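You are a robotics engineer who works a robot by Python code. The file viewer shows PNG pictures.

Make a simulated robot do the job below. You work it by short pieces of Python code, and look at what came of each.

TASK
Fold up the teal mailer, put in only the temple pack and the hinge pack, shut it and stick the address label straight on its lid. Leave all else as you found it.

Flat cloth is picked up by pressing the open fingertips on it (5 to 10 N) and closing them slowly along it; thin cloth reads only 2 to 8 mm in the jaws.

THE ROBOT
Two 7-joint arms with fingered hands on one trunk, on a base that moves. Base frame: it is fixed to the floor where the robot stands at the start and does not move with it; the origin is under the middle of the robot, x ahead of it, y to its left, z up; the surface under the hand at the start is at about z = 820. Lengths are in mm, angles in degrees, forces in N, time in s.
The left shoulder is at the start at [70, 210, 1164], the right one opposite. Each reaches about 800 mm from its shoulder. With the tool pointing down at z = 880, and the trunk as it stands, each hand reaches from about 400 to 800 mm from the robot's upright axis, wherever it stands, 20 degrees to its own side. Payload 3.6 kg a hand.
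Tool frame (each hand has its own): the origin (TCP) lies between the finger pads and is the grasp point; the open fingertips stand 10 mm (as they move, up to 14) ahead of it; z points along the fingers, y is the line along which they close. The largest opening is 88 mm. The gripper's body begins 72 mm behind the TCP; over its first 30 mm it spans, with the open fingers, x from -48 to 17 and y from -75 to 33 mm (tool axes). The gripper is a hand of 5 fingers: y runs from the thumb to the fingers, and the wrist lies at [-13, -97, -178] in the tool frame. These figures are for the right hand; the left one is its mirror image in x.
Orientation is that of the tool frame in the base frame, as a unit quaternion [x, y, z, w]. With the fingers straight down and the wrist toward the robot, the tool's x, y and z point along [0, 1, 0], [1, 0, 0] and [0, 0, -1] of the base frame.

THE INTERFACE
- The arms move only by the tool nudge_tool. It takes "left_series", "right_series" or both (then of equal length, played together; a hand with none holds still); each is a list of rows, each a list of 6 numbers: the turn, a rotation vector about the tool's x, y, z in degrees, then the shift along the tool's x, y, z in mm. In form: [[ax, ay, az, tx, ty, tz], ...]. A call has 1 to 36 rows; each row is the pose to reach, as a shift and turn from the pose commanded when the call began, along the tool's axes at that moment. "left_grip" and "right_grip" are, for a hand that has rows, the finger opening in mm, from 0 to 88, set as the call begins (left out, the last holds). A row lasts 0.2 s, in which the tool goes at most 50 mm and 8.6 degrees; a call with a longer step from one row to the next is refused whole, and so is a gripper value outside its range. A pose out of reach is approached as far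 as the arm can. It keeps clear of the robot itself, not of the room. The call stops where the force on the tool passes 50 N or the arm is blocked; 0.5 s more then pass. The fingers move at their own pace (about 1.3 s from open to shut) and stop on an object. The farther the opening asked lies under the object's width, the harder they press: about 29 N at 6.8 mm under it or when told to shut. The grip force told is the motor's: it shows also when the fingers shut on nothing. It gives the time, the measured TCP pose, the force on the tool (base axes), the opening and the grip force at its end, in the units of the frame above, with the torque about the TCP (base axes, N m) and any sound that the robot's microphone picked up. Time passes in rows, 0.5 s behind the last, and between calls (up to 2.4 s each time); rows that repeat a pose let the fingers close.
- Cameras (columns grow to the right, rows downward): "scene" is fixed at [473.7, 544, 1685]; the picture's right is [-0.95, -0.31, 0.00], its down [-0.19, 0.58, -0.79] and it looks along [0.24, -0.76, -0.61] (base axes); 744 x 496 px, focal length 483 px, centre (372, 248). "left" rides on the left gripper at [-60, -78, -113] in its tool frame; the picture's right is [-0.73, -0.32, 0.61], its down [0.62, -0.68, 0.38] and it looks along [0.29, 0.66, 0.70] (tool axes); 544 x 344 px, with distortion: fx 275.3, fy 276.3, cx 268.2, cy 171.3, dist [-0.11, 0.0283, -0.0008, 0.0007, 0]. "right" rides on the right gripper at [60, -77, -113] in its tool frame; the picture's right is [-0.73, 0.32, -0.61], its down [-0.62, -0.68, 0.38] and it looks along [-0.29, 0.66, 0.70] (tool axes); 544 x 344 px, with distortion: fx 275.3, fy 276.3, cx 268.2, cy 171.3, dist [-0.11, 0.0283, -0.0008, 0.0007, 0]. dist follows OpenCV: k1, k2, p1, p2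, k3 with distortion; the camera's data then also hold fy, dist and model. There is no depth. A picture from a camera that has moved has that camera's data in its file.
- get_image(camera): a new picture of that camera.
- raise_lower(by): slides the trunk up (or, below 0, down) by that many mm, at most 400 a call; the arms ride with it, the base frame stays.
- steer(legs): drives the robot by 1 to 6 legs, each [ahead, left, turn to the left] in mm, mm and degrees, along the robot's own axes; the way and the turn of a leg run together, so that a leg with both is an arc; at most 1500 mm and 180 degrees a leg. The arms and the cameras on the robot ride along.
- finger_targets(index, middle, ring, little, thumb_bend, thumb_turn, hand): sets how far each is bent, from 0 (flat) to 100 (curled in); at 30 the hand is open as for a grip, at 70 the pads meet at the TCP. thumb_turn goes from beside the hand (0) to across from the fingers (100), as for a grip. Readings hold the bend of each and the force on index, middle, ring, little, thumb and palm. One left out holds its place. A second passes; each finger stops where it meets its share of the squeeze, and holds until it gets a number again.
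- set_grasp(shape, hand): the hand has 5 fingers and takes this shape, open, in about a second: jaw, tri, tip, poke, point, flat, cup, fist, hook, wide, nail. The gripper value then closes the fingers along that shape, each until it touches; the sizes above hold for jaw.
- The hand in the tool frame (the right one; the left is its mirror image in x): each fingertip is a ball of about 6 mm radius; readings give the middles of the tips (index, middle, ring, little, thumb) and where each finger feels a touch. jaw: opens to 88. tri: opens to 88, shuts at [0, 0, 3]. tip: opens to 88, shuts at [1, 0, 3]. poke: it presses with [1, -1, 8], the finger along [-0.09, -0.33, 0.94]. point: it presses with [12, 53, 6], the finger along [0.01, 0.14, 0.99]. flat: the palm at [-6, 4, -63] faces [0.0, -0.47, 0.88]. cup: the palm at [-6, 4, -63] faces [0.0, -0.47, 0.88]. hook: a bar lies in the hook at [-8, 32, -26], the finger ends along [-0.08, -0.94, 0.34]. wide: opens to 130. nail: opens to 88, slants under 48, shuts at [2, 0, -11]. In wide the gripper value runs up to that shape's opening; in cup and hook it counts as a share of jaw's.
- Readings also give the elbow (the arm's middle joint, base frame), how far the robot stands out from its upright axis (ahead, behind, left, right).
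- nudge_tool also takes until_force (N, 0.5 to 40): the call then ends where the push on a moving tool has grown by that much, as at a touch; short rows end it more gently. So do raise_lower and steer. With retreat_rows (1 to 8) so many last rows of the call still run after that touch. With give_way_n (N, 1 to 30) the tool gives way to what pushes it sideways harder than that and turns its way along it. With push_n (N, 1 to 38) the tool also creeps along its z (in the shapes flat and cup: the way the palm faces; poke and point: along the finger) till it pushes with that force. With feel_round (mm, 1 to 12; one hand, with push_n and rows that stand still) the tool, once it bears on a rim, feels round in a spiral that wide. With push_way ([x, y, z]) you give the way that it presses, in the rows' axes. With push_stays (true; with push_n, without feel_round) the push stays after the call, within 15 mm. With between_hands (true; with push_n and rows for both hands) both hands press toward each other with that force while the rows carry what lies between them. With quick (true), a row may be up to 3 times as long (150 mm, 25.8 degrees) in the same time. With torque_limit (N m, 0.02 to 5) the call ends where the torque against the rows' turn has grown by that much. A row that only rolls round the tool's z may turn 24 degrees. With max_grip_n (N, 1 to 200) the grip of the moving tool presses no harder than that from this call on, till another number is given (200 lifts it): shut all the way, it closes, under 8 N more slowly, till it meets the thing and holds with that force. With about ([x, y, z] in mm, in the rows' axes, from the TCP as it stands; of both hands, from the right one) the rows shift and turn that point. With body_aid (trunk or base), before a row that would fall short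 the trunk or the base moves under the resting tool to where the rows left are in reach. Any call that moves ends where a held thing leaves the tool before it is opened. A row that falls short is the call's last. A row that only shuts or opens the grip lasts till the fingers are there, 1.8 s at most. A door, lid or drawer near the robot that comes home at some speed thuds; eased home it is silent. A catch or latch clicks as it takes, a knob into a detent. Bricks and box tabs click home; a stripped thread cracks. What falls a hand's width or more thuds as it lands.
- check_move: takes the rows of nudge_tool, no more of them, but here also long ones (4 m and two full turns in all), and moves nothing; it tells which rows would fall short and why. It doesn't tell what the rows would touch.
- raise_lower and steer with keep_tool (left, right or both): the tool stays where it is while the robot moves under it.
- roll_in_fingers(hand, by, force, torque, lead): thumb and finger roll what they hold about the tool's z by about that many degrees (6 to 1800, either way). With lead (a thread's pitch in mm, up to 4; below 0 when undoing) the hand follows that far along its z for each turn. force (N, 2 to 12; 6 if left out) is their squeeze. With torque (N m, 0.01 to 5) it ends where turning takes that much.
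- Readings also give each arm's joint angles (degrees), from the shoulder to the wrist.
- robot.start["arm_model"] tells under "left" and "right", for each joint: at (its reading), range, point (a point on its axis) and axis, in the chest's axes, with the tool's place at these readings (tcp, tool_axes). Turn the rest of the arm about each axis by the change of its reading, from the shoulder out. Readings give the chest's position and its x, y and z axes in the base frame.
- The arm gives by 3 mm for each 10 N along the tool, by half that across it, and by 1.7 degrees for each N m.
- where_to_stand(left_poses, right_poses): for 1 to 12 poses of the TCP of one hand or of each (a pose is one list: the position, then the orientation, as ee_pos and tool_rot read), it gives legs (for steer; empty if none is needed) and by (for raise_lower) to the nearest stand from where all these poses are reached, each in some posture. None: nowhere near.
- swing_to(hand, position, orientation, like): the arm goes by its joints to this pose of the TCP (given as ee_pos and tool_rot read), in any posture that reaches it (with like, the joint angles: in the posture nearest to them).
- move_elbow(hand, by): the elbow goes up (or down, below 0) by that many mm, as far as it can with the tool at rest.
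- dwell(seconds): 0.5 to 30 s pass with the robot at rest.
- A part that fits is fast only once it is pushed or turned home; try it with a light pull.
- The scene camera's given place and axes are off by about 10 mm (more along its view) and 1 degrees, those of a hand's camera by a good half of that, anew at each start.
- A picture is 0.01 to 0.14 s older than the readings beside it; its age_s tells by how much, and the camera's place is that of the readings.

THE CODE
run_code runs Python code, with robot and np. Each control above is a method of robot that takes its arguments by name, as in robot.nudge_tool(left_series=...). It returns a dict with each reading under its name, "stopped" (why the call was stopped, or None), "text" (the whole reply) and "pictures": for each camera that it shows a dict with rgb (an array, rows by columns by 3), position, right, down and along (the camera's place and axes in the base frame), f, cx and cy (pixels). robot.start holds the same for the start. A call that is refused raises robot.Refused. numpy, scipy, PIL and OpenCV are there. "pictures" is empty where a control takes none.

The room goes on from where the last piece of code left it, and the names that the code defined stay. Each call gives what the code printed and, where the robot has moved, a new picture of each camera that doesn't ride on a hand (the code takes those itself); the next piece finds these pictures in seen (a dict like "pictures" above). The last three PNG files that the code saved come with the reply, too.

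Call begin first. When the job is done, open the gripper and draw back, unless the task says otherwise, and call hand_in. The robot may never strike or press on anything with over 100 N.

Request:
begin()

```text
The code runs in /workdir/runs/start0.
time: 0.0
left_ee_pos: [529.3, 205.3, 1045.7]
left_tool_rot: [0.707, 0.708, 0.0, -0.001]
left_force: [0.9, -0.1, 0.4]
left_moment: [-0.04, 0.01, -0.01]
left_gripper_width: 87.9
left_finger_force: 0.0
left_shape: jaw
left_bend: [30.0, 30.0, 30.0, 30.0, 30.0, 97.0]
left_finger forces: [0.0, 0.0, 0.1, 0.1, 0.0, 0.0]
left_fingertips: [[-4.8, 49.2, 2.2], [9.2, 49.3, 3.7], [22.8, 50.6, 0.9], [36.1, 48.3, -16.4], [0.2, -49.5, 0.6]]
left_joint angles: [90.4, 56.8, -79.0, 116.3, 63.4, -80.9, 59.7]
left_elbow: [261.1, 450.6, 1170.0]
right_ee_pos: [492.5, -283.1, 1060.9]
right_tool_rot: [0.707, 0.708, -0.001, -0.001]
right_force: [-0.5, 0.4, 0.3]
right_moment: [-0.01, 0.0, 0.02]
right_gripper_width: 87.4
right_finger_force: 0.1
right_shape: jaw
right_bend: [30.0, 30.0, 30.0, 30.0, 30.0, 97.0]
right_finger forces: [0.0, 0.1, 0.1, 0.0, 0.0, 0.0]
right_fingertips: [[5.1, 48.2, 1.9], [-9.1, 50.5, 2.8], [-22.9, 49.6, 0.0], [-36.0, 48.5, -16.3], [0.3, -50.2, 1.3]]
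right_joint angles: [-22.5, 123.5, 23.0, 121.7, 82.8, -47.0, 58.1]
right_elbow: [162.0, -458.8, 1319.8]
trunk travel left (down, up): [-700.0, 240.0]
robot x, y, heading: [0.8, -2.6, 0.2]
stands out: [594.0, 267.0, 519.0, 539.0]
chest position: [2.5, 0.6, 1163.4]
chest axes: [[1.0, 0.0, -0.0025], [0.0, 1.0, 0.0002], [0.0025, -0.0002, 1.0]]
at 0 s; pictures: scene
```

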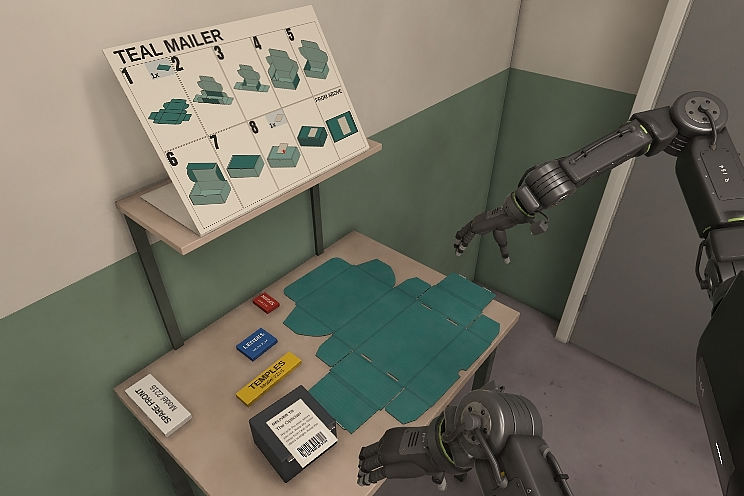

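```python
import cv2, json
from PIL import Image
print({k:(v if k not in('pictures',) else list(v.keys())) for k,v in robot.start.items() if k!='text'})
def save(pic,name,scale=1,crop=None):
    a=pic['rgb'] if isinstance(pic,dict) else pic
    if crop: a=a[crop[1]:crop[3],crop[0]:crop[2]]
    a=cv2.resize(np.ascontiguousarray(a),None,fx=scale,fy=scale,interpolation=cv2.INTER_CUBIC)
    Image.fromarray(a).save(name)
r=robot.get_image(camera='scene'); print(r.keys()); S=r['pictures']['scene']
print({k:v for k,v in S.items() if k!='rgb'})
save(S,'a.png',4,(90,0,390,240))
L=robot.get_image(camera='left')['pictures']['left']; R=robot.get_image(camera='right')['pictures']['right']
print({k:v for k,v in L.items() if k!='rgb'})
save(L,'l.png',2); save(R,'r.png',2)
```

```text
{'stopped': None, 'time': 0.0, 'left_ee_pos': [529.3, 205.3, 1045.7], 'left_tool_rot': [0.707, 0.708, 0.0, -0.001], 'left_force': [0.9, -0.1, 0.4], 'left_moment': [-0.04, 0.01, -0.01], 'left_gripper_width': 87.9, 'left_finger_force': 0.0, 'left_shape': 'jaw', 'left_bend': [30.0, 30.0, 30.0, 30.0, 30.0, 97.0], 'left_finger forces': [0.0, 0.0, 0.1, 0.1, 0.0, 0.0], 'left_fingertips': [[-4.8, 49.2, 2.2], [9.2, 49.3, 3.7], [22.8, 50.6, 0.9], [36.1, 48.3, -16.4], [0.2, -49.5, 0.6]], 'left_joint angles': [90.4, 56.8, -79.0, 116.3, 63.4, -80.9, 59.7], 'left_elbow': [261.1, 450.6, 1170.0], 'right_ee_pos': [492.5, -283.1, 1060.9], 'right_tool_rot': [0.707, 0.708, -0.001, -0.001], 'right_force': [-0.5, 0.4, 0.3], 'right_moment': [-0.01, 0.0, 0.02], 'right_gripper_width': 87.4, 'right_finger_force': 0.1, 'right_shape': 'jaw', 'right_bend': [30.0, 30.0, 30.0, 30.0, 30.0, 97.0], 'right_finger forces': [0.0, 0.1, 0.1, 0.0, 0.0, 0.0], 'right_fingertips': [[5.1, 48.2, 1.9], [-9.1, 50.5, 2.8], [-22.9, 49.6, 0.0], [-36.0, 48.5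, -16.3], [0.3, -50.2, 1.3]], 'right_joint angles': [-22.5, 123.5, 23.0, 121.7, 82.8, -47.0, 58.1], 'right_elbow': [162.0, -458.8, 1319.8], 'trunk travel left (down, up)': [-700.0, 240.0], 'robot x, y, heading': [0.8, -2.6, 0.2], 'stands out': [594.0, 267.0, 519.0, 539.0], 'chest position': [2.5, 0.6, 1163.4], 'chest axes': [[1.0, 0.0, -0.0025], [0.0, 1.0, 0.0002], [0.0025, -0.0002, 1.0]], 'pictures': ['scene', 'right', 'left'], 'arm_model': {'left': {'at': [90.43, 56.84, -79.02, 116.26, 63.38, -80.91, 59.69], 'range': [[-66.0, 170.0], [-23.0, 147.0], [-147.0, 147.0], [2.0, 144.0], [-164.0, 164.0], [-81.0, 81.0], [-172.0, 172.0]], 'point': [[67.1, 142.6, 0.3], [67.1, 210.5, 0.3], [117.5, 287.5, 0.8], [258.8, 451.7, 7.7], [329.6, 387.2, 26.8], [427.3, 218.5, 61.6], [460.5, 218.5, 17.8]], 'axis': [[0.0, -1.0, 0.0002], [-0.01, 0.0002, 1.0], [-0.5469, -0.8372, -0.0053], [0.1692, -0.1043, -0.98], [-0.4932, 0.8519, -0.1758], [-0.687, -0.5055, -0.522], [-0.6048, -0.0004, 0.7964]], 'slides': [False, False, False, False, False, False, False], 'tcp': [524.8, 206.0, -115.9], 'tool_axes': [[-0.001, 1.0, -0.0003], [1.0, 0.001, 0.0037], [0.0037, -0.0003, -1.0]]}, 'right': {'at': [-22.55, 123.47, 23.03, 121.69, 82.76, -46.99, 58.07], 'range': [[-66.0, 170.0], [-23.0, 147.0], [-147.0, 147.0], [2.0, 144.0], [-164.0, 164.0], [-81.0, 81.0], [-172.0, 172.0]], 'point': [[67.1, -142.2, 0.3], [67.1, -210.1, 0.4], [86.5, -286.8, 47.3], [160.0, -459.7, 155.4], [247.2, -419.1, 138.4], [389.6, -296.0, 77.1], [422.9, -295.9, 33.3]], 'axis': [[0.0, -1.0, 0.0002], [-0.9245, 0.0001, 0.3812], [0.2102, -0.8341, 0.51], [-0.0691, 0.5077, 0.8588], [0.7194, 0.6218, -0.3097], [0.677, -0.5277, 0.5131], [0.6045, 0.0009, -0.7966]], 'slides': [False, False, False, False, False, False, False], 'tcp': [487.1, -283.2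, -100.4], 'tool_axes': [[-0.0017, 1.0, -0.0002], [1.0, 0.0017, 0.0034], [0.0034, -0.0002, -1.0]]}}}
dict_keys(['stopped', 'text', 'taken', 'pictures'])
{'position': array([ 473.7,  544. , 1685. ]), 'right': array([-0.9518, -0.3066,  0.    ]), 'down': array([-0.1864,  0.5787, -0.7939]), 'along': array([ 0.2434, -0.7557, -0.608 ]), 'f': 483.0, 'cx': 372.0, 'cy': 248.0, 'age_s': 0.049}
{'position': array([ 453.2,  145.9, 1159.9]), 'right': array([-0.3227, -0.726 , -0.6074]), 'down': array([-0.6828,  0.623 , -0.3818]), 'along': array([ 0.6555,  0.2915, -0.6967]), 'f': 275.3, 'cx': 268.2, 'cy': 171.3, 'fy': 276.3, 'dist': array([-0.11  ,  0.0283, -0.0008,  0.0007,  0.    ]), 'model': 'radial', 'age_s': 0.041}
at 0 s; pictures: a.png, l.png, r.png
```

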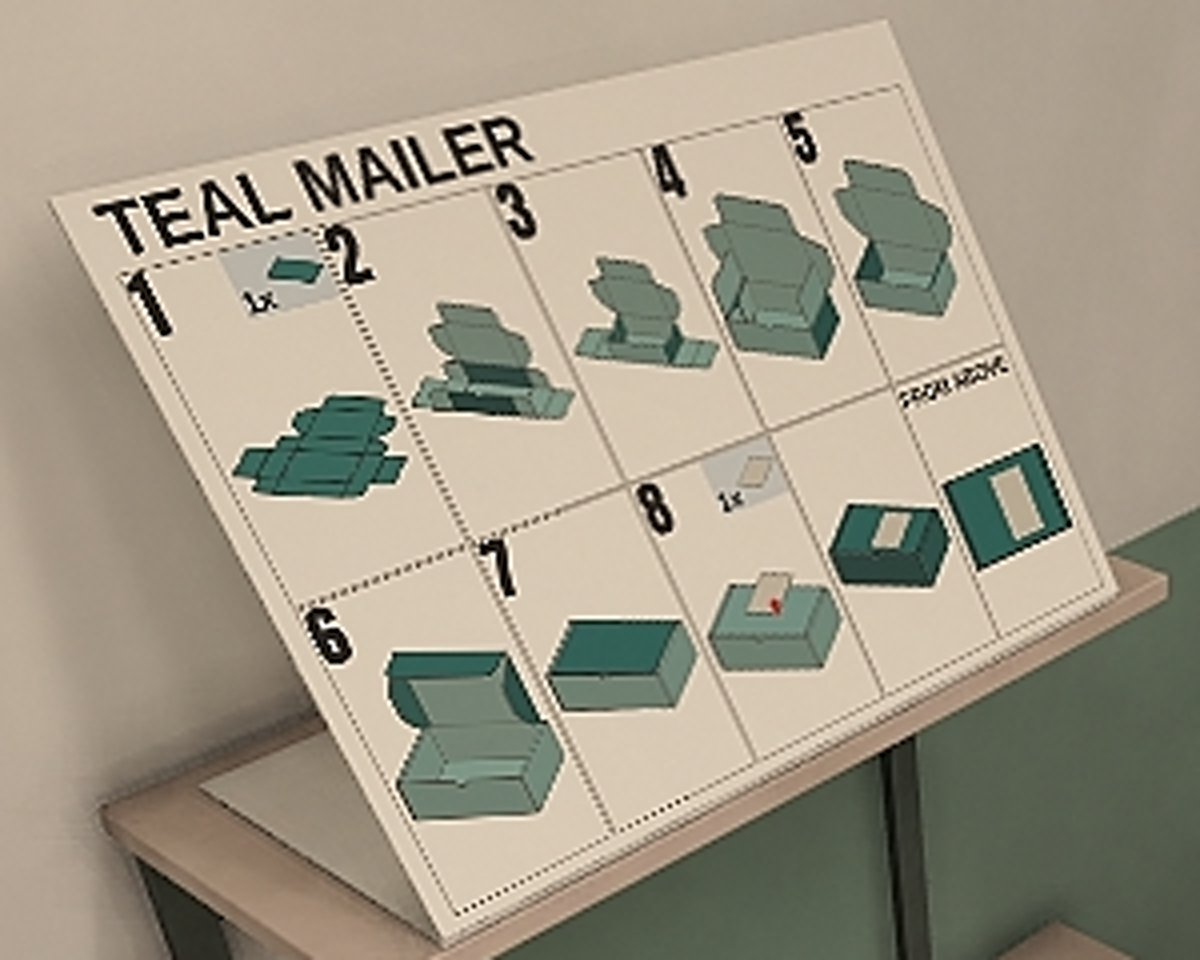

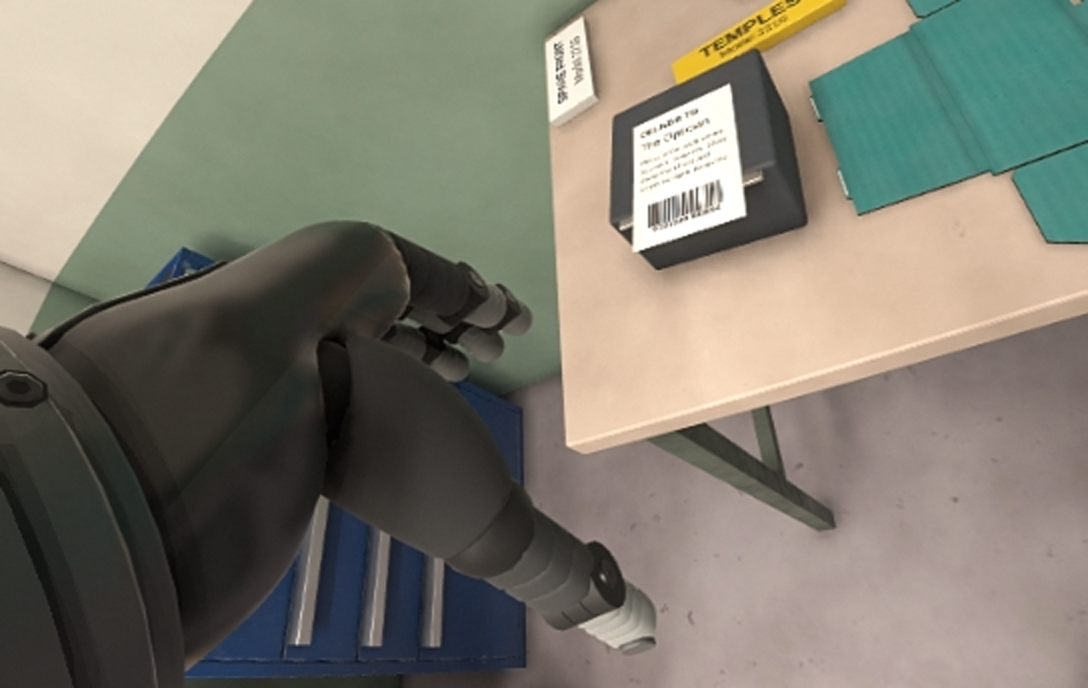

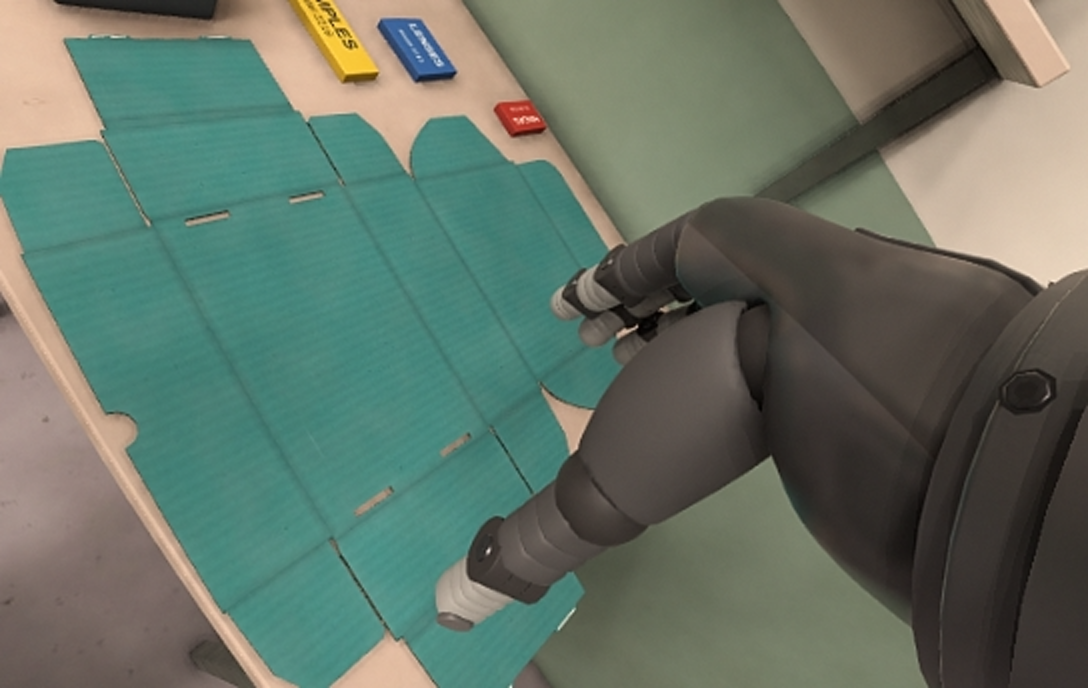

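```python
src=r'''
import numpy as np, cv2
from PIL import Image
from scipy.spatial.transform import Rotation as Rot, Slerp
def save(pic,name,scale=1,crop=None):
    a=pic['rgb'] if isinstance(pic,dict) else pic
    if crop: a=a[crop[1]:crop[3],crop[0]:crop[2]]
    a=cv2.resize(np.ascontiguousarray(a),None,fx=scale,fy=scale,interpolation=cv2.INTER_CUBIC)
    Image.fromarray(a).save(name)
def camR(p):
    M=np.array([p['right'],p['down'],p['along']],float)
    u,s,v=np.linalg.svd(M); return u@v
def proj(p,P):
    P=np.asarray(P,float); sh=P.shape[:-1]; X=(P.reshape(-1,3)-p['position'])@camR(p).T
    z=np.maximum(X[:,2],1e-3); x=X[:,0]/z; y=X[:,1]/z
    if 'dist' in p:
        k1,k2,p1,p2,k3=p['dist']; r2=x*x+y*y; f=1+k1*r2+k2*r2*r2
        x,y=x*f+2*p1*x*y+p2*(r2+2*x*x), y*f+p1*(r2+2*y*y)+2*p2*x*y
    return np.stack([p['f']*x+p['cx'],p.get('fy',p['f'])*y+p['cy']],-1).reshape(*sh,2)
def ray(p,uv):
    uv=np.asarray(uv,float).reshape(-1,1,2)
    K=np.array([[p['f'],0,p['cx']],[0,p.get('fy',p['f']),p['cy']],[0,0,1]])
    n=cv2.undistortPointsIter(uv,K,np.array(p.get('dist',np.zeros(5)),float),None,None,(3,100,1e-9)).reshape(-1,2)
    d=np.c_[n,np.ones(len(n))]@camR(p); return d/np.linalg.norm(d,axis=1,keepdims=True)
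def onz(p,uv,z):
    d=ray(p,uv); t=(z-p['position'][2])/d[:,2]; return p['position']+d*t[:,None]
def tri(*pu):
    A=np.zeros((3,3));b=np.zeros(3);L=[]
    for p,uv in pu:
        d=ray(p,uv)[0];M=np.eye(3)-np.outer(d,d);A+=M;b+=M@p['position'];L.append((M,p['position']))
    X=np.linalg.solve(A,b);return X,[round(float(np.linalg.norm(M@(X-c))),1) for M,c in L]
def ortho(p,z,xr=(400,950),yr=(-520,280),s=1.6,grid=50):
    xs=np.arange(xr[1],xr[0],-1/s);ys=np.arange(yr[1],yr[0],-1/s)
    X,Y=np.meshgrid(xs,ys,indexing='ij');uv=proj(p,np.stack([X,Y,np.full_like(X,z)],-1)).astype(np.float32)
    im=cv2.remap(p['rgb'],uv[...,0],uv[...,1],cv2.INTER_CUBIC)
    if grid:
        ov=im.copy()
        for x in range(int(np.ceil(xr[0]/grid))*grid,xr[1],grid):
            v=int(round((xr[1]-x)*s));cv2.line(ov,(0,v),(im.shape[1],v),(255,255,0),1);cv2.putText(im,str(x),(2,v-2),0,.45,(255,0,0),1);cv2.putText(ov,str(x),(2,v-2),0,.45,(255,0,0),1)
        for y in range(int(np.ceil(yr[0]/grid))*grid,yr[1],grid):
            u=int(round((yr[1]-y)*s));cv2.line(ov,(u,0),(u,im.shape[0]),(255,255,0),1);cv2.putText(im,str(y),(u+2,12),0,.45,(255,0,0),1);cv2.putText(ov,str(y),(u+2,12),0,.45,(255,0,0),1)
        im=cv2.addWeighted(im,.7,ov,.3,0)
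    return im
'''
open('lib1.py','w').write(src); exec(src)
save(ortho(S,820),'a.png'); save(ortho(R,820),'r.png'); save(ortho(L,820),'l.png')
```

```text
at 0 s; pictures: a.png, r.png, l.png
```

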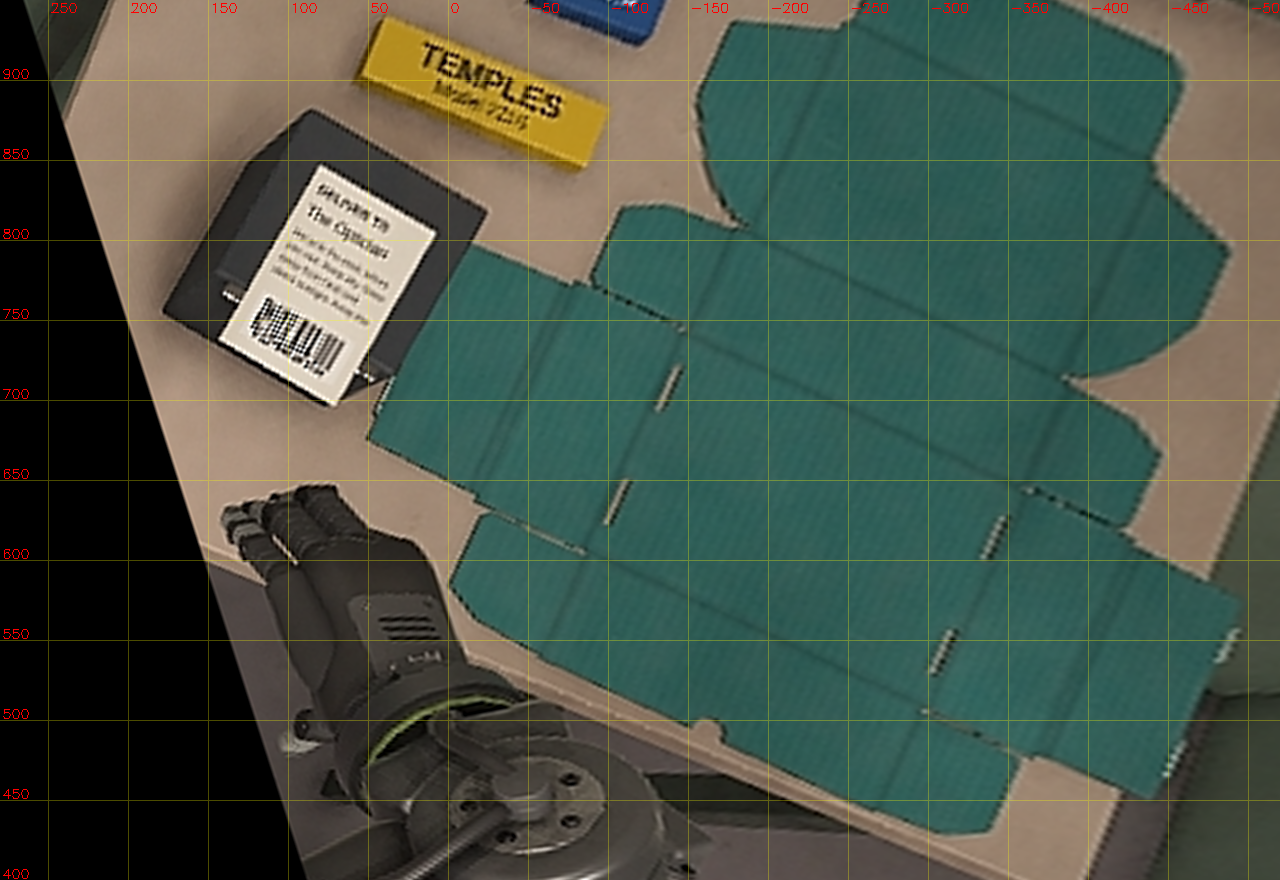

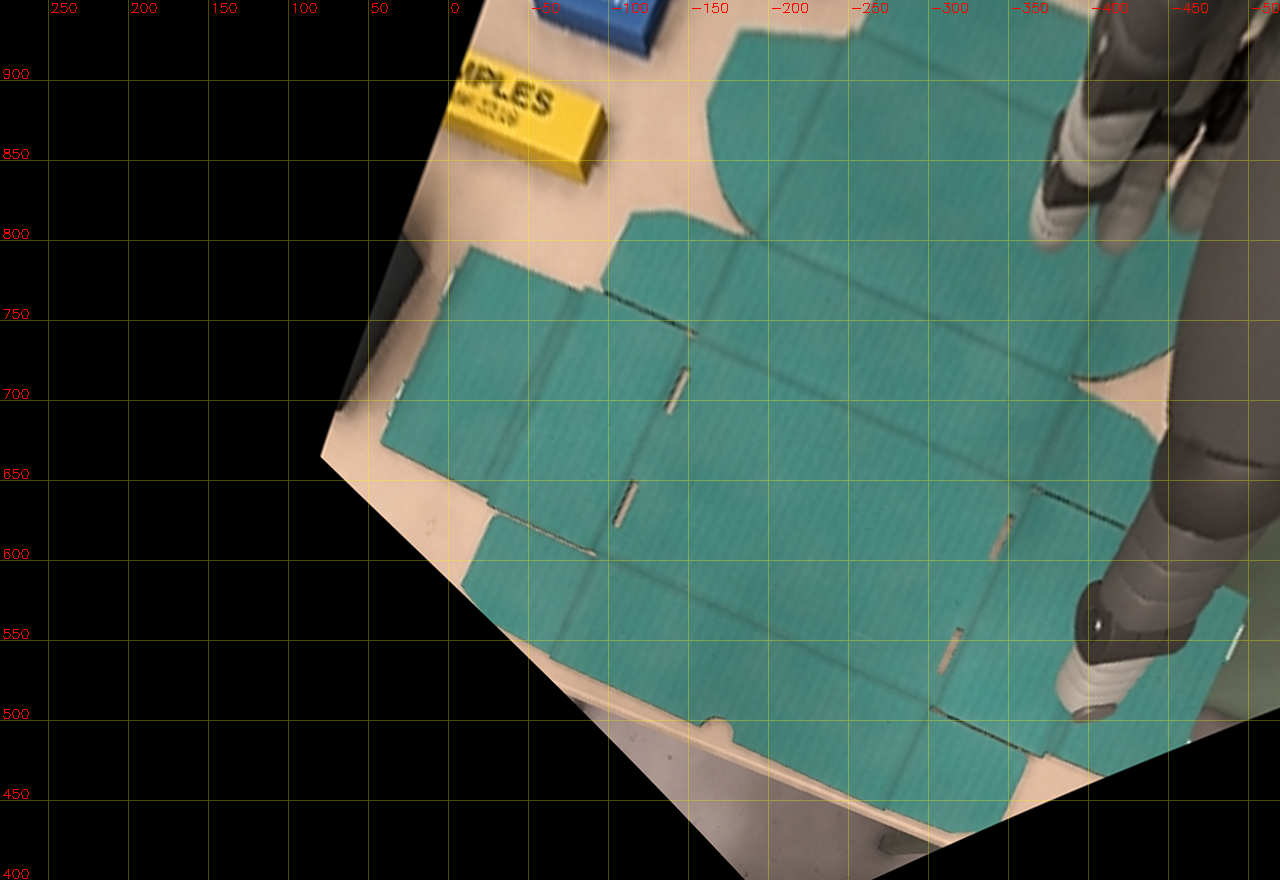

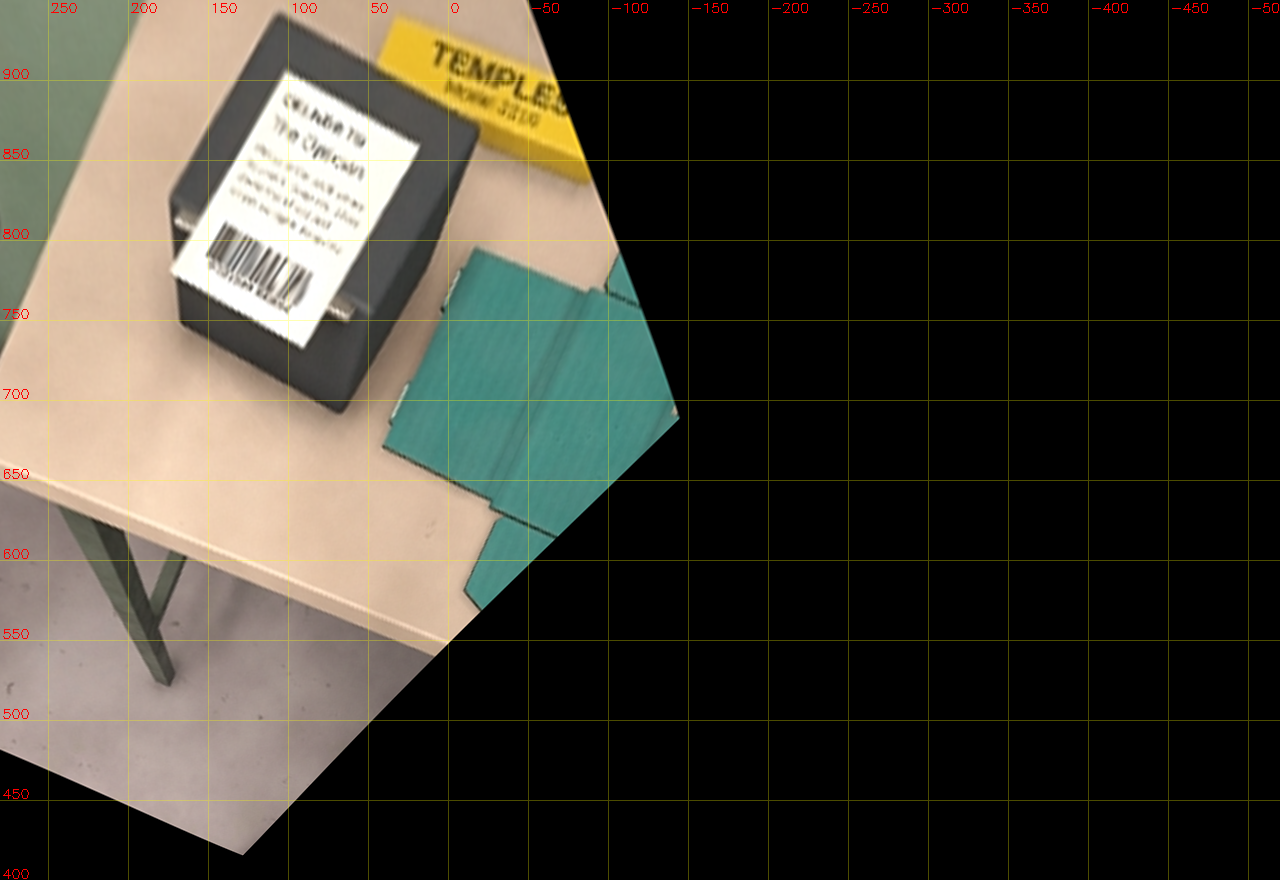

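```python
src=r'''
TH=np.radians(-24.0)
RW=np.array([[np.cos(TH),-np.sin(TH),0],[np.sin(TH),np.cos(TH),0],[0,0,1]])
def w2b(P): return np.asarray(P,float)@RW.T
def b2w(P): return np.asarray(P,float)@RW
def toW(p):
    q=dict(p)
    for k in('position','right','down','along'): q[k]=b2w(p[k])
    return q
'''
open('lib2.py','w').write(src); exec(src)
SW=toW(S); LW=toW(L); RW_=toW(R)
save(ortho(SW,820,(420,1150),(-400,650),1.2),'a.png')
print(onz(SW,[[113,388],[355,231],[520,313],[176,348],[320,254]],820).round())
for z in (1100,1150,1200): print(z,onz(SW,[[116,201],[183,247],[382,144]],z).round())
print(tri((SW,(382,146)),(RW_,(1066/2,62/2))))
print(tri((SW,(382,146)),(RW_,(1035/2,84/2))))
```

```text
[[1049.  584.  820.]
 [1062. -181.  820.]
 [ 510. -200.  820.]
 [1049.  436.  820.]
 [1058.  -30.  820.]]
1100 [[1274.  379. 1100.]
 [1005.  370. 1100.]
 [1017. -251. 1100.]]
1150 [[1183.  406. 1150.]
 [ 937.  397. 1150.]
 [ 948. -171. 1150.]]
1200 [[1092.  432. 1200.]
 [ 869.  425. 1200.]
 [ 879.  -90. 1200.]]
(array([ 850.52312524,  -56.52291579, 1215.75320865]), [0.4, 0.4])
(array([ 857.91372407,  -61.6835549 , 1206.59275678]), [5.4, 5.4])
at 0 s; pictures: a.png
```

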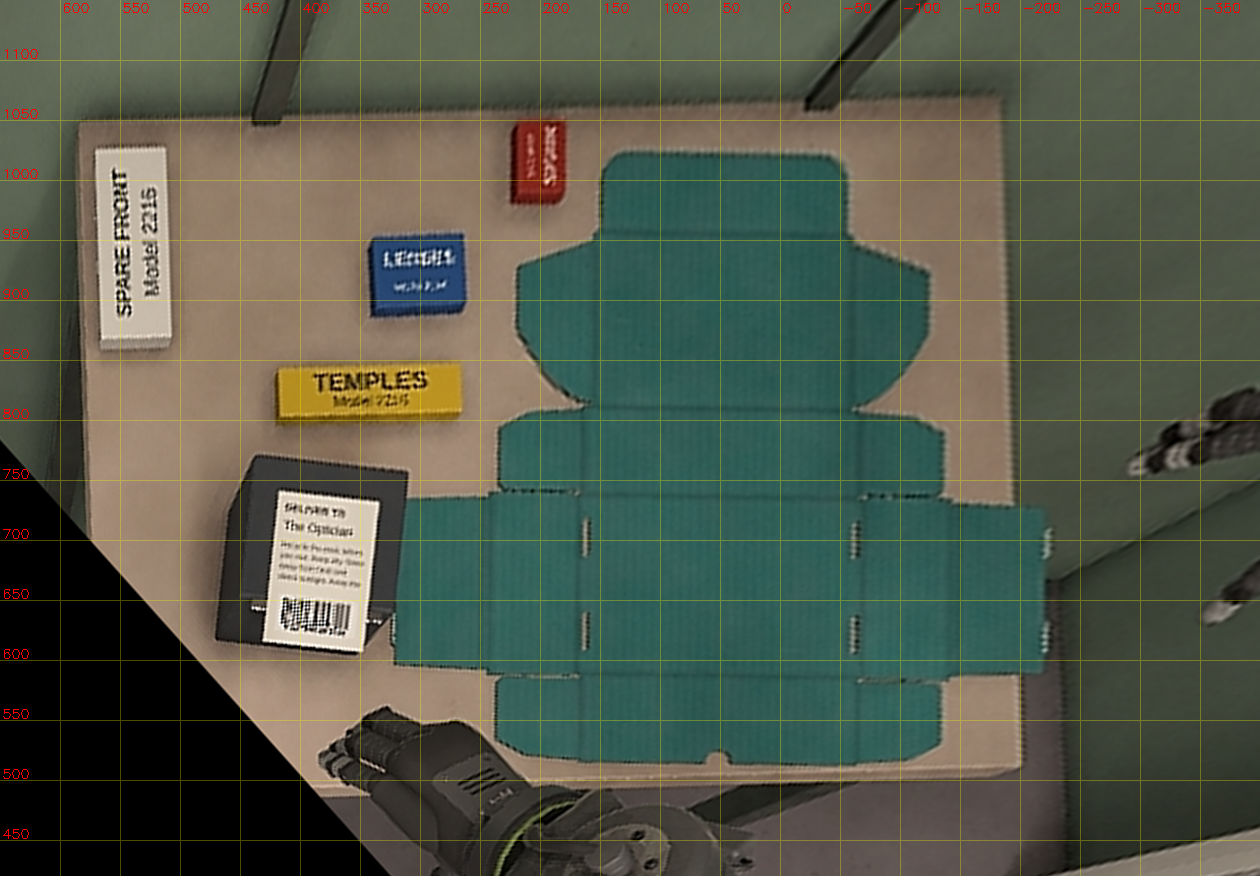

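```python
print(onz(SW,[[477,283],[558,322],[562,345],[690,400]],0).round())
src=r'''
ST={}
def upd(r):
    for k,v in r.items():
        if k not in('pictures','text'): ST[k]=v
    return r
def pose(h):
    return b2w(ST[h+'_ee_pos']), RW.T@Rot.from_quat(ST[h+'_tool_rot']).as_matrix()
def force(h): return b2w(ST[h+'_force'])
R0=np.array([[0,1,0],[1,0,0],[0,0,-1]],float).T
def ori(yaw=0,pitch=0,roll=0):
    """pitch>0: fingers tilt forward; roll about own forward axis (>0: fingers tilt to left); yaw about z (>0 left)"""
    return (Rot.from_euler('z',yaw,degrees=True)*Rot.from_euler('x',roll,degrees=True)*Rot.from_euler('y',-pitch,degrees=True)).as_matrix()@R0
def unori(R):
    a=Rot.from_matrix(R@R0.T).as_euler('ZXY',degrees=True); return np.array([a[0],-a[2],a[1]])
CMD={}
def cmd(h):
    p,R=pose(h); F=R.T@force(h)
    if h in CMD:
        cp,cR=CMD[h]
        if np.linalg.norm(F)>2.5 and np.linalg.norm(cp-p)<12: return cp,cR
    if np.linalg.norm(F)>2.5: p=p-R@(F*np.array([.15,.15,.3]))
    return p,R
def rep(r=None):
    s=''
    if r is not None and r.get('stopped'): s+='STOP: '+str(r['stopped'])+'\n'
    for h in('left','right'):
        p,R=pose(h)
        s+=f"{h[0].upper()} p{p.round(1).tolist()} o{unori(R).round(1).tolist()} F{force(h).round(1).tolist()} w{ST[h+'_gripper_width']} ff{ST[h+'_finger forces']} j{[int(a) for a in ST[h+'_joint angles']]}\n"
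    if r is not None:
        for l in r['text'].split('\n'):
            k=l.split(':')[0]
            if k not in ST or k in('sound','sounds','heard'): s+='  | '+l+'\n'
    print(s,end='')
def seg(a,b,n):
    sl=Slerp([0,1],Rot.from_matrix([a[1],b[1]]))
    return [(a[0]+(b[0]-a[0])*t,sl(t).as_matrix()) for t in np.arange(1,n+1)/n]
def ang(A,B): return np.degrees(Rot.from_matrix(A.T@B).magnitude())
def rows(c,poses):
    return [np.r_[Rot.from_matrix(c[1].T@R).as_rotvec(degrees=True),c[1].T@(p-c[0])].round(3).tolist() for p,R in poses]
def plan(W,step,astep):
    cur={h:cmd(h) for h in W}; out={h:[] for h in W}; N=max(len(w) for w in W.values())
    for i in range(N):
        nx={}
        for h,w in W.items():
            p,R=w[min(i,len(w)-1)]
            nx[h]=(cur[h][0] if p is None else np.array(p,float),cur[h][1] if R is None else R)
        n=max(1,*[int(np.ceil(max(np.linalg.norm(nx[h][0]-cur[h][0])/step,ang(nx[h][1],cur[h][1])/astep)-1e-6)) for h in W])
        for h in W: out[h]+=seg(cur[h],nx[h],n)
        cur=nx
    return out
def _W(L,R):
    W={}
    if L is not None: W['left']=L if isinstance(L,list) else [L]
    if R is not None: W['right']=R if isinstance(R,list) else [R]
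    return W
def go(L=None,R=None,step=30,astep=7,lg=None,rg=None,hold=0,quiet=False,**kw):
    W=_W(L,R); out=plan(W,step,astep)
    for h in out: out[h]+= [out[h][-1]]*hold
    n=len(next(iter(out.values()))); c={h:cmd(h) for h in W}
    nc=int(np.ceil(n/36)); m=int(np.ceil(n/nc))
    for i in range(0,n,m):
        a={h+'_series':rows(c[h],out[h][i:i+m]) for h in W}
        if i==0:
            if lg is not None: a['left_grip']=lg
            if rg is not None: a['right_grip']=rg
        r=upd(robot.nudge_tool(**a,**kw))
        for h in W:
            c[h]=out[h][i:i+m][-1]; CMD[h]=c[h]
            if r['stopped'] or 'push_n' in kw or 'give_way_n' in kw: CMD.pop(h)
        if r['stopped']: break
    if not quiet or r['stopped']: rep(r)
    return r
def chk(L=None,R=None):
    W=_W(L,R); out=plan(W,1e4,60)
    r=robot.check_move(**{h+'_series':rows(cmd(h),out[h]) for h in W}); print(r['text']); return r
def img(c): return toW(robot.get_image(camera=c)['pictures'][c])
def bpose(p,R): return w2b(p).tolist(), Rot.from_matrix(RW@R).as_quat().tolist()
def swing(h,p,R,like=None):
    a,b=bpose(p,R); kw={} if like is None else {'like':list(map(float,like))}
    r=upd(robot.swing_to(hand=h,position=a,orientation=b,**kw)); CMD.pop(h,None); rep(r); return r
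def base():
    x,y,hd=ST['robot x, y, heading']; return b2w([x,y,0])[:2], hd+24
def drive(u,v,hd=0,**kw):
    (bu,bv),bh=base(); d=np.array([u-bu,v-bv]); t=np.radians(bh); dh=hd-bh
    t2=t+np.radians(dh)/2
    a=d[0]*np.cos(t2)+d[1]*np.sin(t2); l=-d[0]*np.sin(t2)+d[1]*np.cos(t2)
    r=upd(robot.steer(legs=[[float(a),float(l),float(dh)]],**kw)); CMD.clear(); rep(r); print('base',base()); return r
def shape(h,s):
    r=upd(robot.set_grasp(shape=s,hand=h)); print(h,s,ST[h+'_fingertips'],ST[h+'_bend']); return r
def fing(h,**k):
    r=upd(robot.finger_targets(hand=h,**k)); print(h,ST[h+'_fingertips'],ST[h+'_bend'],ST[h+'_finger forces']); return r
def tips(h):
    p,R=pose(h); return p+np.array(ST[h+'_fingertips'])@R.T
'''
open('lib3.py','w').write(src); exec(src)
upd(robot.start); rep(); print(base())
```

```text
[[ 1068. -1092.     0.]
 [  629. -1109.     0.]
 [  552.  -985.     0.]
 [   38. -1055.     0.]]
L p[400.0, 402.8, 1045.7] o[24.1, -0.1, 0.1] F[0.9, 0.3, 0.4] w87.9 ff[0.0, 0.0, 0.1, 0.1, 0.0, 0.0] j[90, 56, -79, 116, 63, -80, 59]
R p[565.1, -58.3, 1060.9] o[24.1, -0.2, 0.0] F[-0.6, 0.2, 0.3] w87.4 ff[0.0, 0.1, 0.1, 0.0, 0.0, 0.0] j[-22, 123, 23, 121, 82, -47, 58]
(array([ 1.78835164, -2.04982888]), 24.2)
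at 0 s; pictures: none, as the robot has not moved
```

```python
drive(90,50,0)
L=img('left');R=img('right');save(L,'l.png',2);save(R,'r.png',2)
```

```text
L p[617.5, 254.8, 1046.5] o[-0.2, -0.1, 0.1] F[0.4, -0.2, -1.3] w87.9 ff[0.1, 0.0, 0.0, 0.1, 0.0, 0.0] j[90, 56, -79, 116, 63, -81, 59]
R p[576.2, -235.6, 1060.8] o[-0.2, 0.1, 0.1] F[-0.5, -0.1, 0.3] w87.4 ff[0.1, 0.1, 0.0, 0.1, 0.1, 0.1] j[-22, 123, 23, 121, 82, -47, 58]
base (array([86.98115966, 51.97160633]), 0.0)
at 2 s; pictures: scene, l.png, r.png
```

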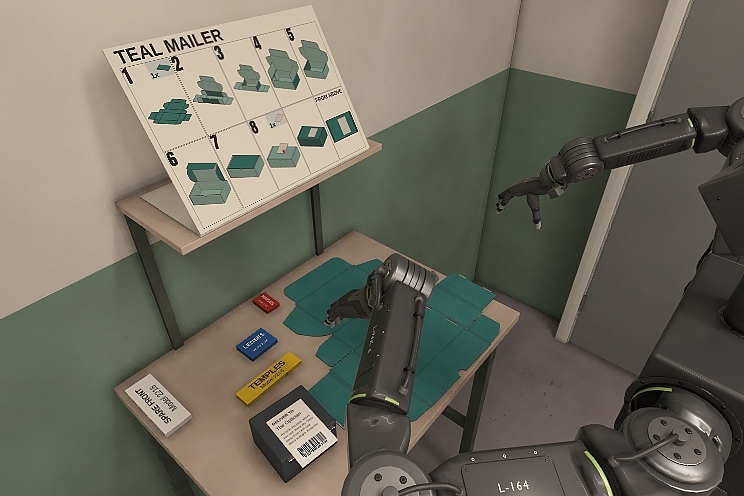

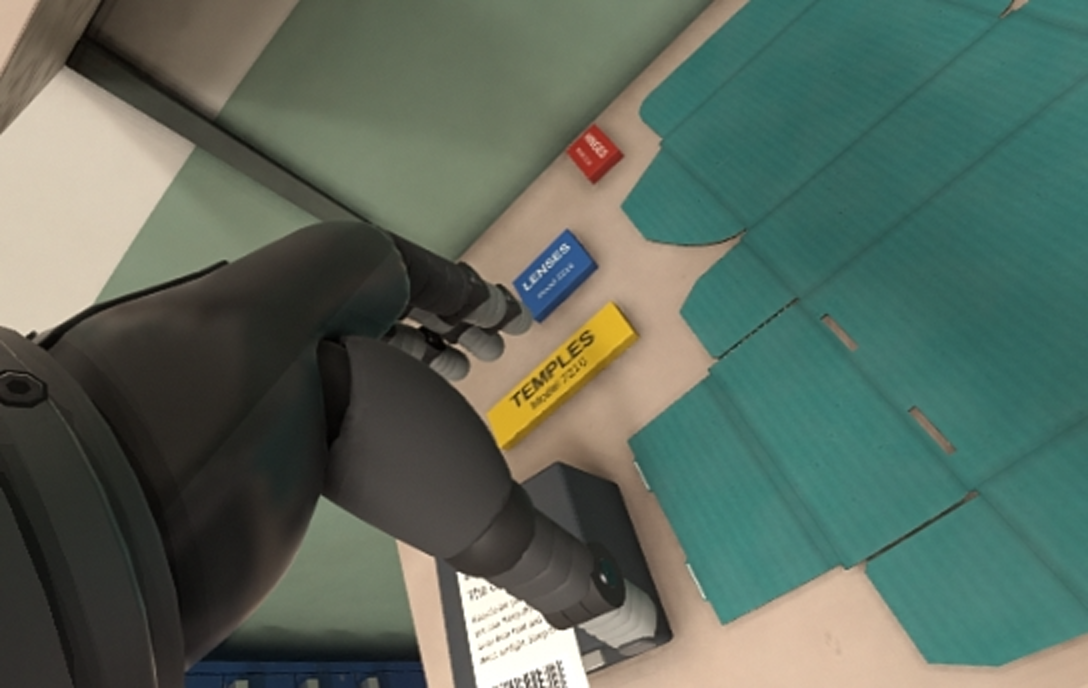

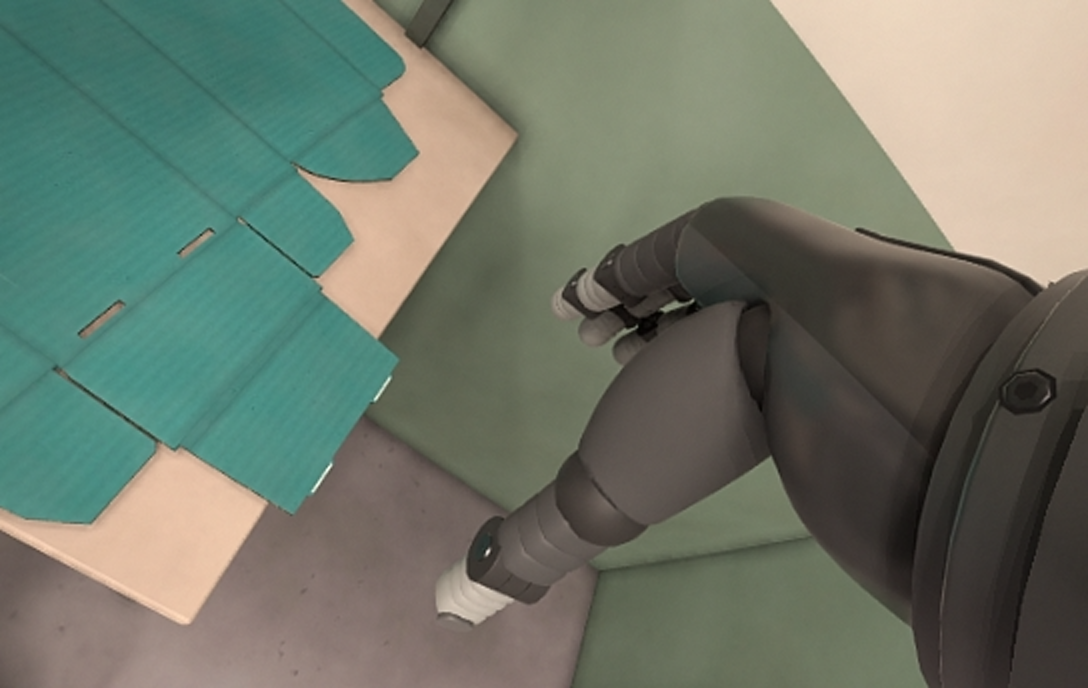

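```python
src=r'''
AM=robot.start['arm_model']
def chest():
    return b2w(ST['chest position']), RW.T@np.array(ST['chest axes']).T
def fk(h,q,ch=None):
    m=AM[h]; Rr=np.eye(3); t=np.zeros(3); pts=[]; axs=[]
    for i in range(7):
        pt=np.array(m['point'][i]); ax=np.array(m['axis'][i]); ax=ax/np.linalg.norm(ax)
        pts.append(Rr@pt+t); axs.append(Rr@ax)
        Q=Rot.from_rotvec(ax*np.radians(q[i]-m['at'][i])).as_matrix()
        t=Rr@(pt-Q@pt)+t; Rr=Rr@Q
    p=Rr@np.array(m['tcp'])+t; T=Rr@np.array(m['tool_axes']).T
    c,C=ch or chest()
    return C@p+c, C@T, np.array(pts)@C.T+c, np.array(axs)@C.T
def ik(h,p,R,q0,ch=None,it=150,margin=3):
    rg=np.array(AM[h]['range']); lo=rg[:,0]+margin; hi=rg[:,1]-margin; q=np.clip(np.array(q0,float),lo,hi)
    from scipy.optimize import least_squares
    def f(q):
        a,B,_,_=fk(h,q,ch); return np.r_[a-p,Rot.from_matrix(B@R.T).as_rotvec()*300,(q-q0)*0.02]
    s=least_squares(f,q,bounds=(lo-1e-6,hi+1e-6),max_nfev=it); return s.x,np.linalg.norm(s.fun[:6])
'''
open('lib4.py','w').write(src); exec(src)
for h in('left','right'):
    p,T,pts,_=fk(h,ST[h+'_joint angles']); print(p.round(1),unori(T).round(1),pts.round())
chk(R=([690,20,1320],ori(-10,40)))
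```

```text
[ 615.5  254.6 1048.2] [-0.2  0.1 -0. ] [[ 158.  193. 1164.]
 [ 158.  261. 1164.]
 [ 209.  338. 1165.]
 [ 351.  501. 1172.]
 [ 421.  437. 1191.]
 [ 518.  267. 1226.]
 [ 552.  267. 1182.]]
[ 575.2 -234.7 1063.5] [-0.2  0.1  0. ] [[ 157.  -92. 1164.]
 [ 156. -160. 1164.]
 [ 175. -236. 1211.]
 [ 248. -410. 1319.]
 [ 335. -370. 1302.]
 [ 478. -247. 1241.]
 [ 511. -247. 1197.]]
right hand would fall short: row 1 (row 1: joint 2, 6 at its end (1 is at the shoulder); short by 101.0 mm and 11.0 degrees; another posture of the arm reaches the last pose; with body_aid the robot looks for a place from which the rows are in reach)
right fingertips at the last pose, as now bent (base frame): [[676.0, -279.0, 1350.0], [669.0, -292.0, 1350.0], [660.0, -302.0, 1352.0], [643.0, -306.0, 1363.0], [610.0, -241.0, 1287.0]]
at 2 s; pictures: scene
```

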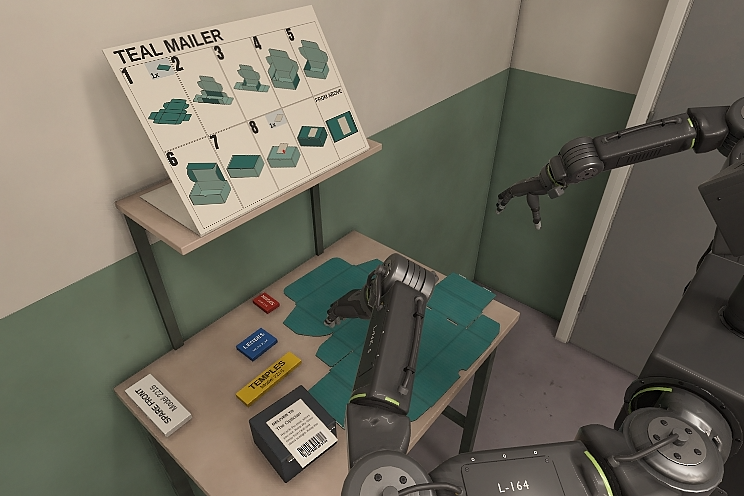

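```python
r=upd(robot.raise_lower(by=200)); CMD.clear(); rep(r)
chk(L=([690,290,1310],ori(5,35)))
chk(R=([690,-20,1310],ori(0,35)))
```

```text
L p[619.9, 253.8, 1244.1] o[-0.2, -0.2, -0.0] F[-0.2, -1.1, -0.3] w87.9 ff[0.1, 0.0, 0.0, 0.1, 0.0, 0.1] j[90, 56, -79, 116, 63, -80, 59]
R p[579.8, -233.6, 1259.9] o[-0.2, -0.2, -0.1] F[0.6, -0.3, 0.5] w87.4 ff[0.1, 0.1, 0.0, 0.0, 0.1, 0.1] j[-22, 123, 23, 121, 82, -47, 58]
every row is in reach
left fingertips at the last pose, as now bent (base frame): [[784.0, -32.0, 1339.0], [790.0, -20.0, 1339.0], [793.0, -6.0, 1341.0], [787.0, 10.0, 1353.0], [709.0, -1.0, 1283.0]]
every row is in reach
right fingertips at the last pose, as now bent (base frame): [[659.0, -311.0, 1339.0], [655.0, -324.0, 1339.0], [648.0, -337.0, 1341.0], [632.0, -344.0, 1353.0], [583.0, -282.0, 1283.0]]
at 5 s; pictures: scene
```

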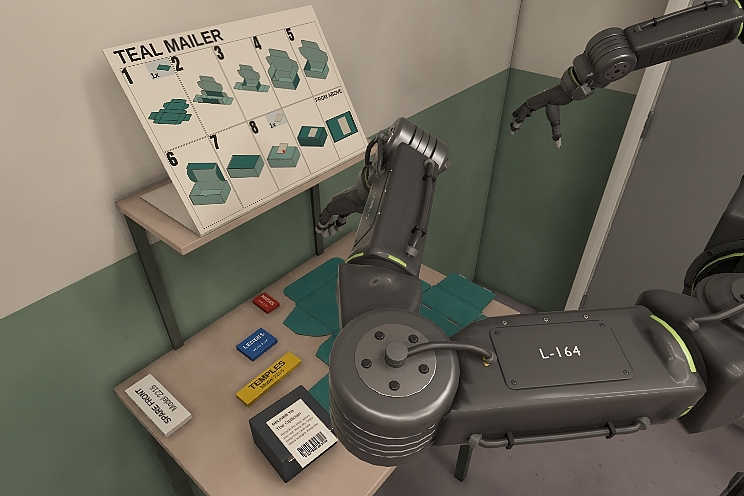

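```python
go(L=([700,310,1320],ori(8,30)),R=([700,0,1320],ori(-5,30)))
L=img('left');R=img('right');save(L,'l.png',2.5);save(R,'r.png',2.5)
```

```text
L p[689.4, 303.7, 1315.3] o[7.4, 26.8, 0.2] F[-0.1, -0.0, -0.5] w87.9 ff[0.0, 0.1, 0.0, 0.0, 0.0, 0.1] j[100, 61, -90, 116, 39, -68, 71]
R p[680.9, -35.0, 1312.0] o[-4.1, 26.0, 0.0] F[0.4, -0.9, -0.2] w87.8 ff[0.0, 0.0, 0.1, 0.0, 0.0, 0.0] j[-66, 146, 74, 112, 43, -75, 92]
at 8 s; pictures: scene, l.png, r.png
```

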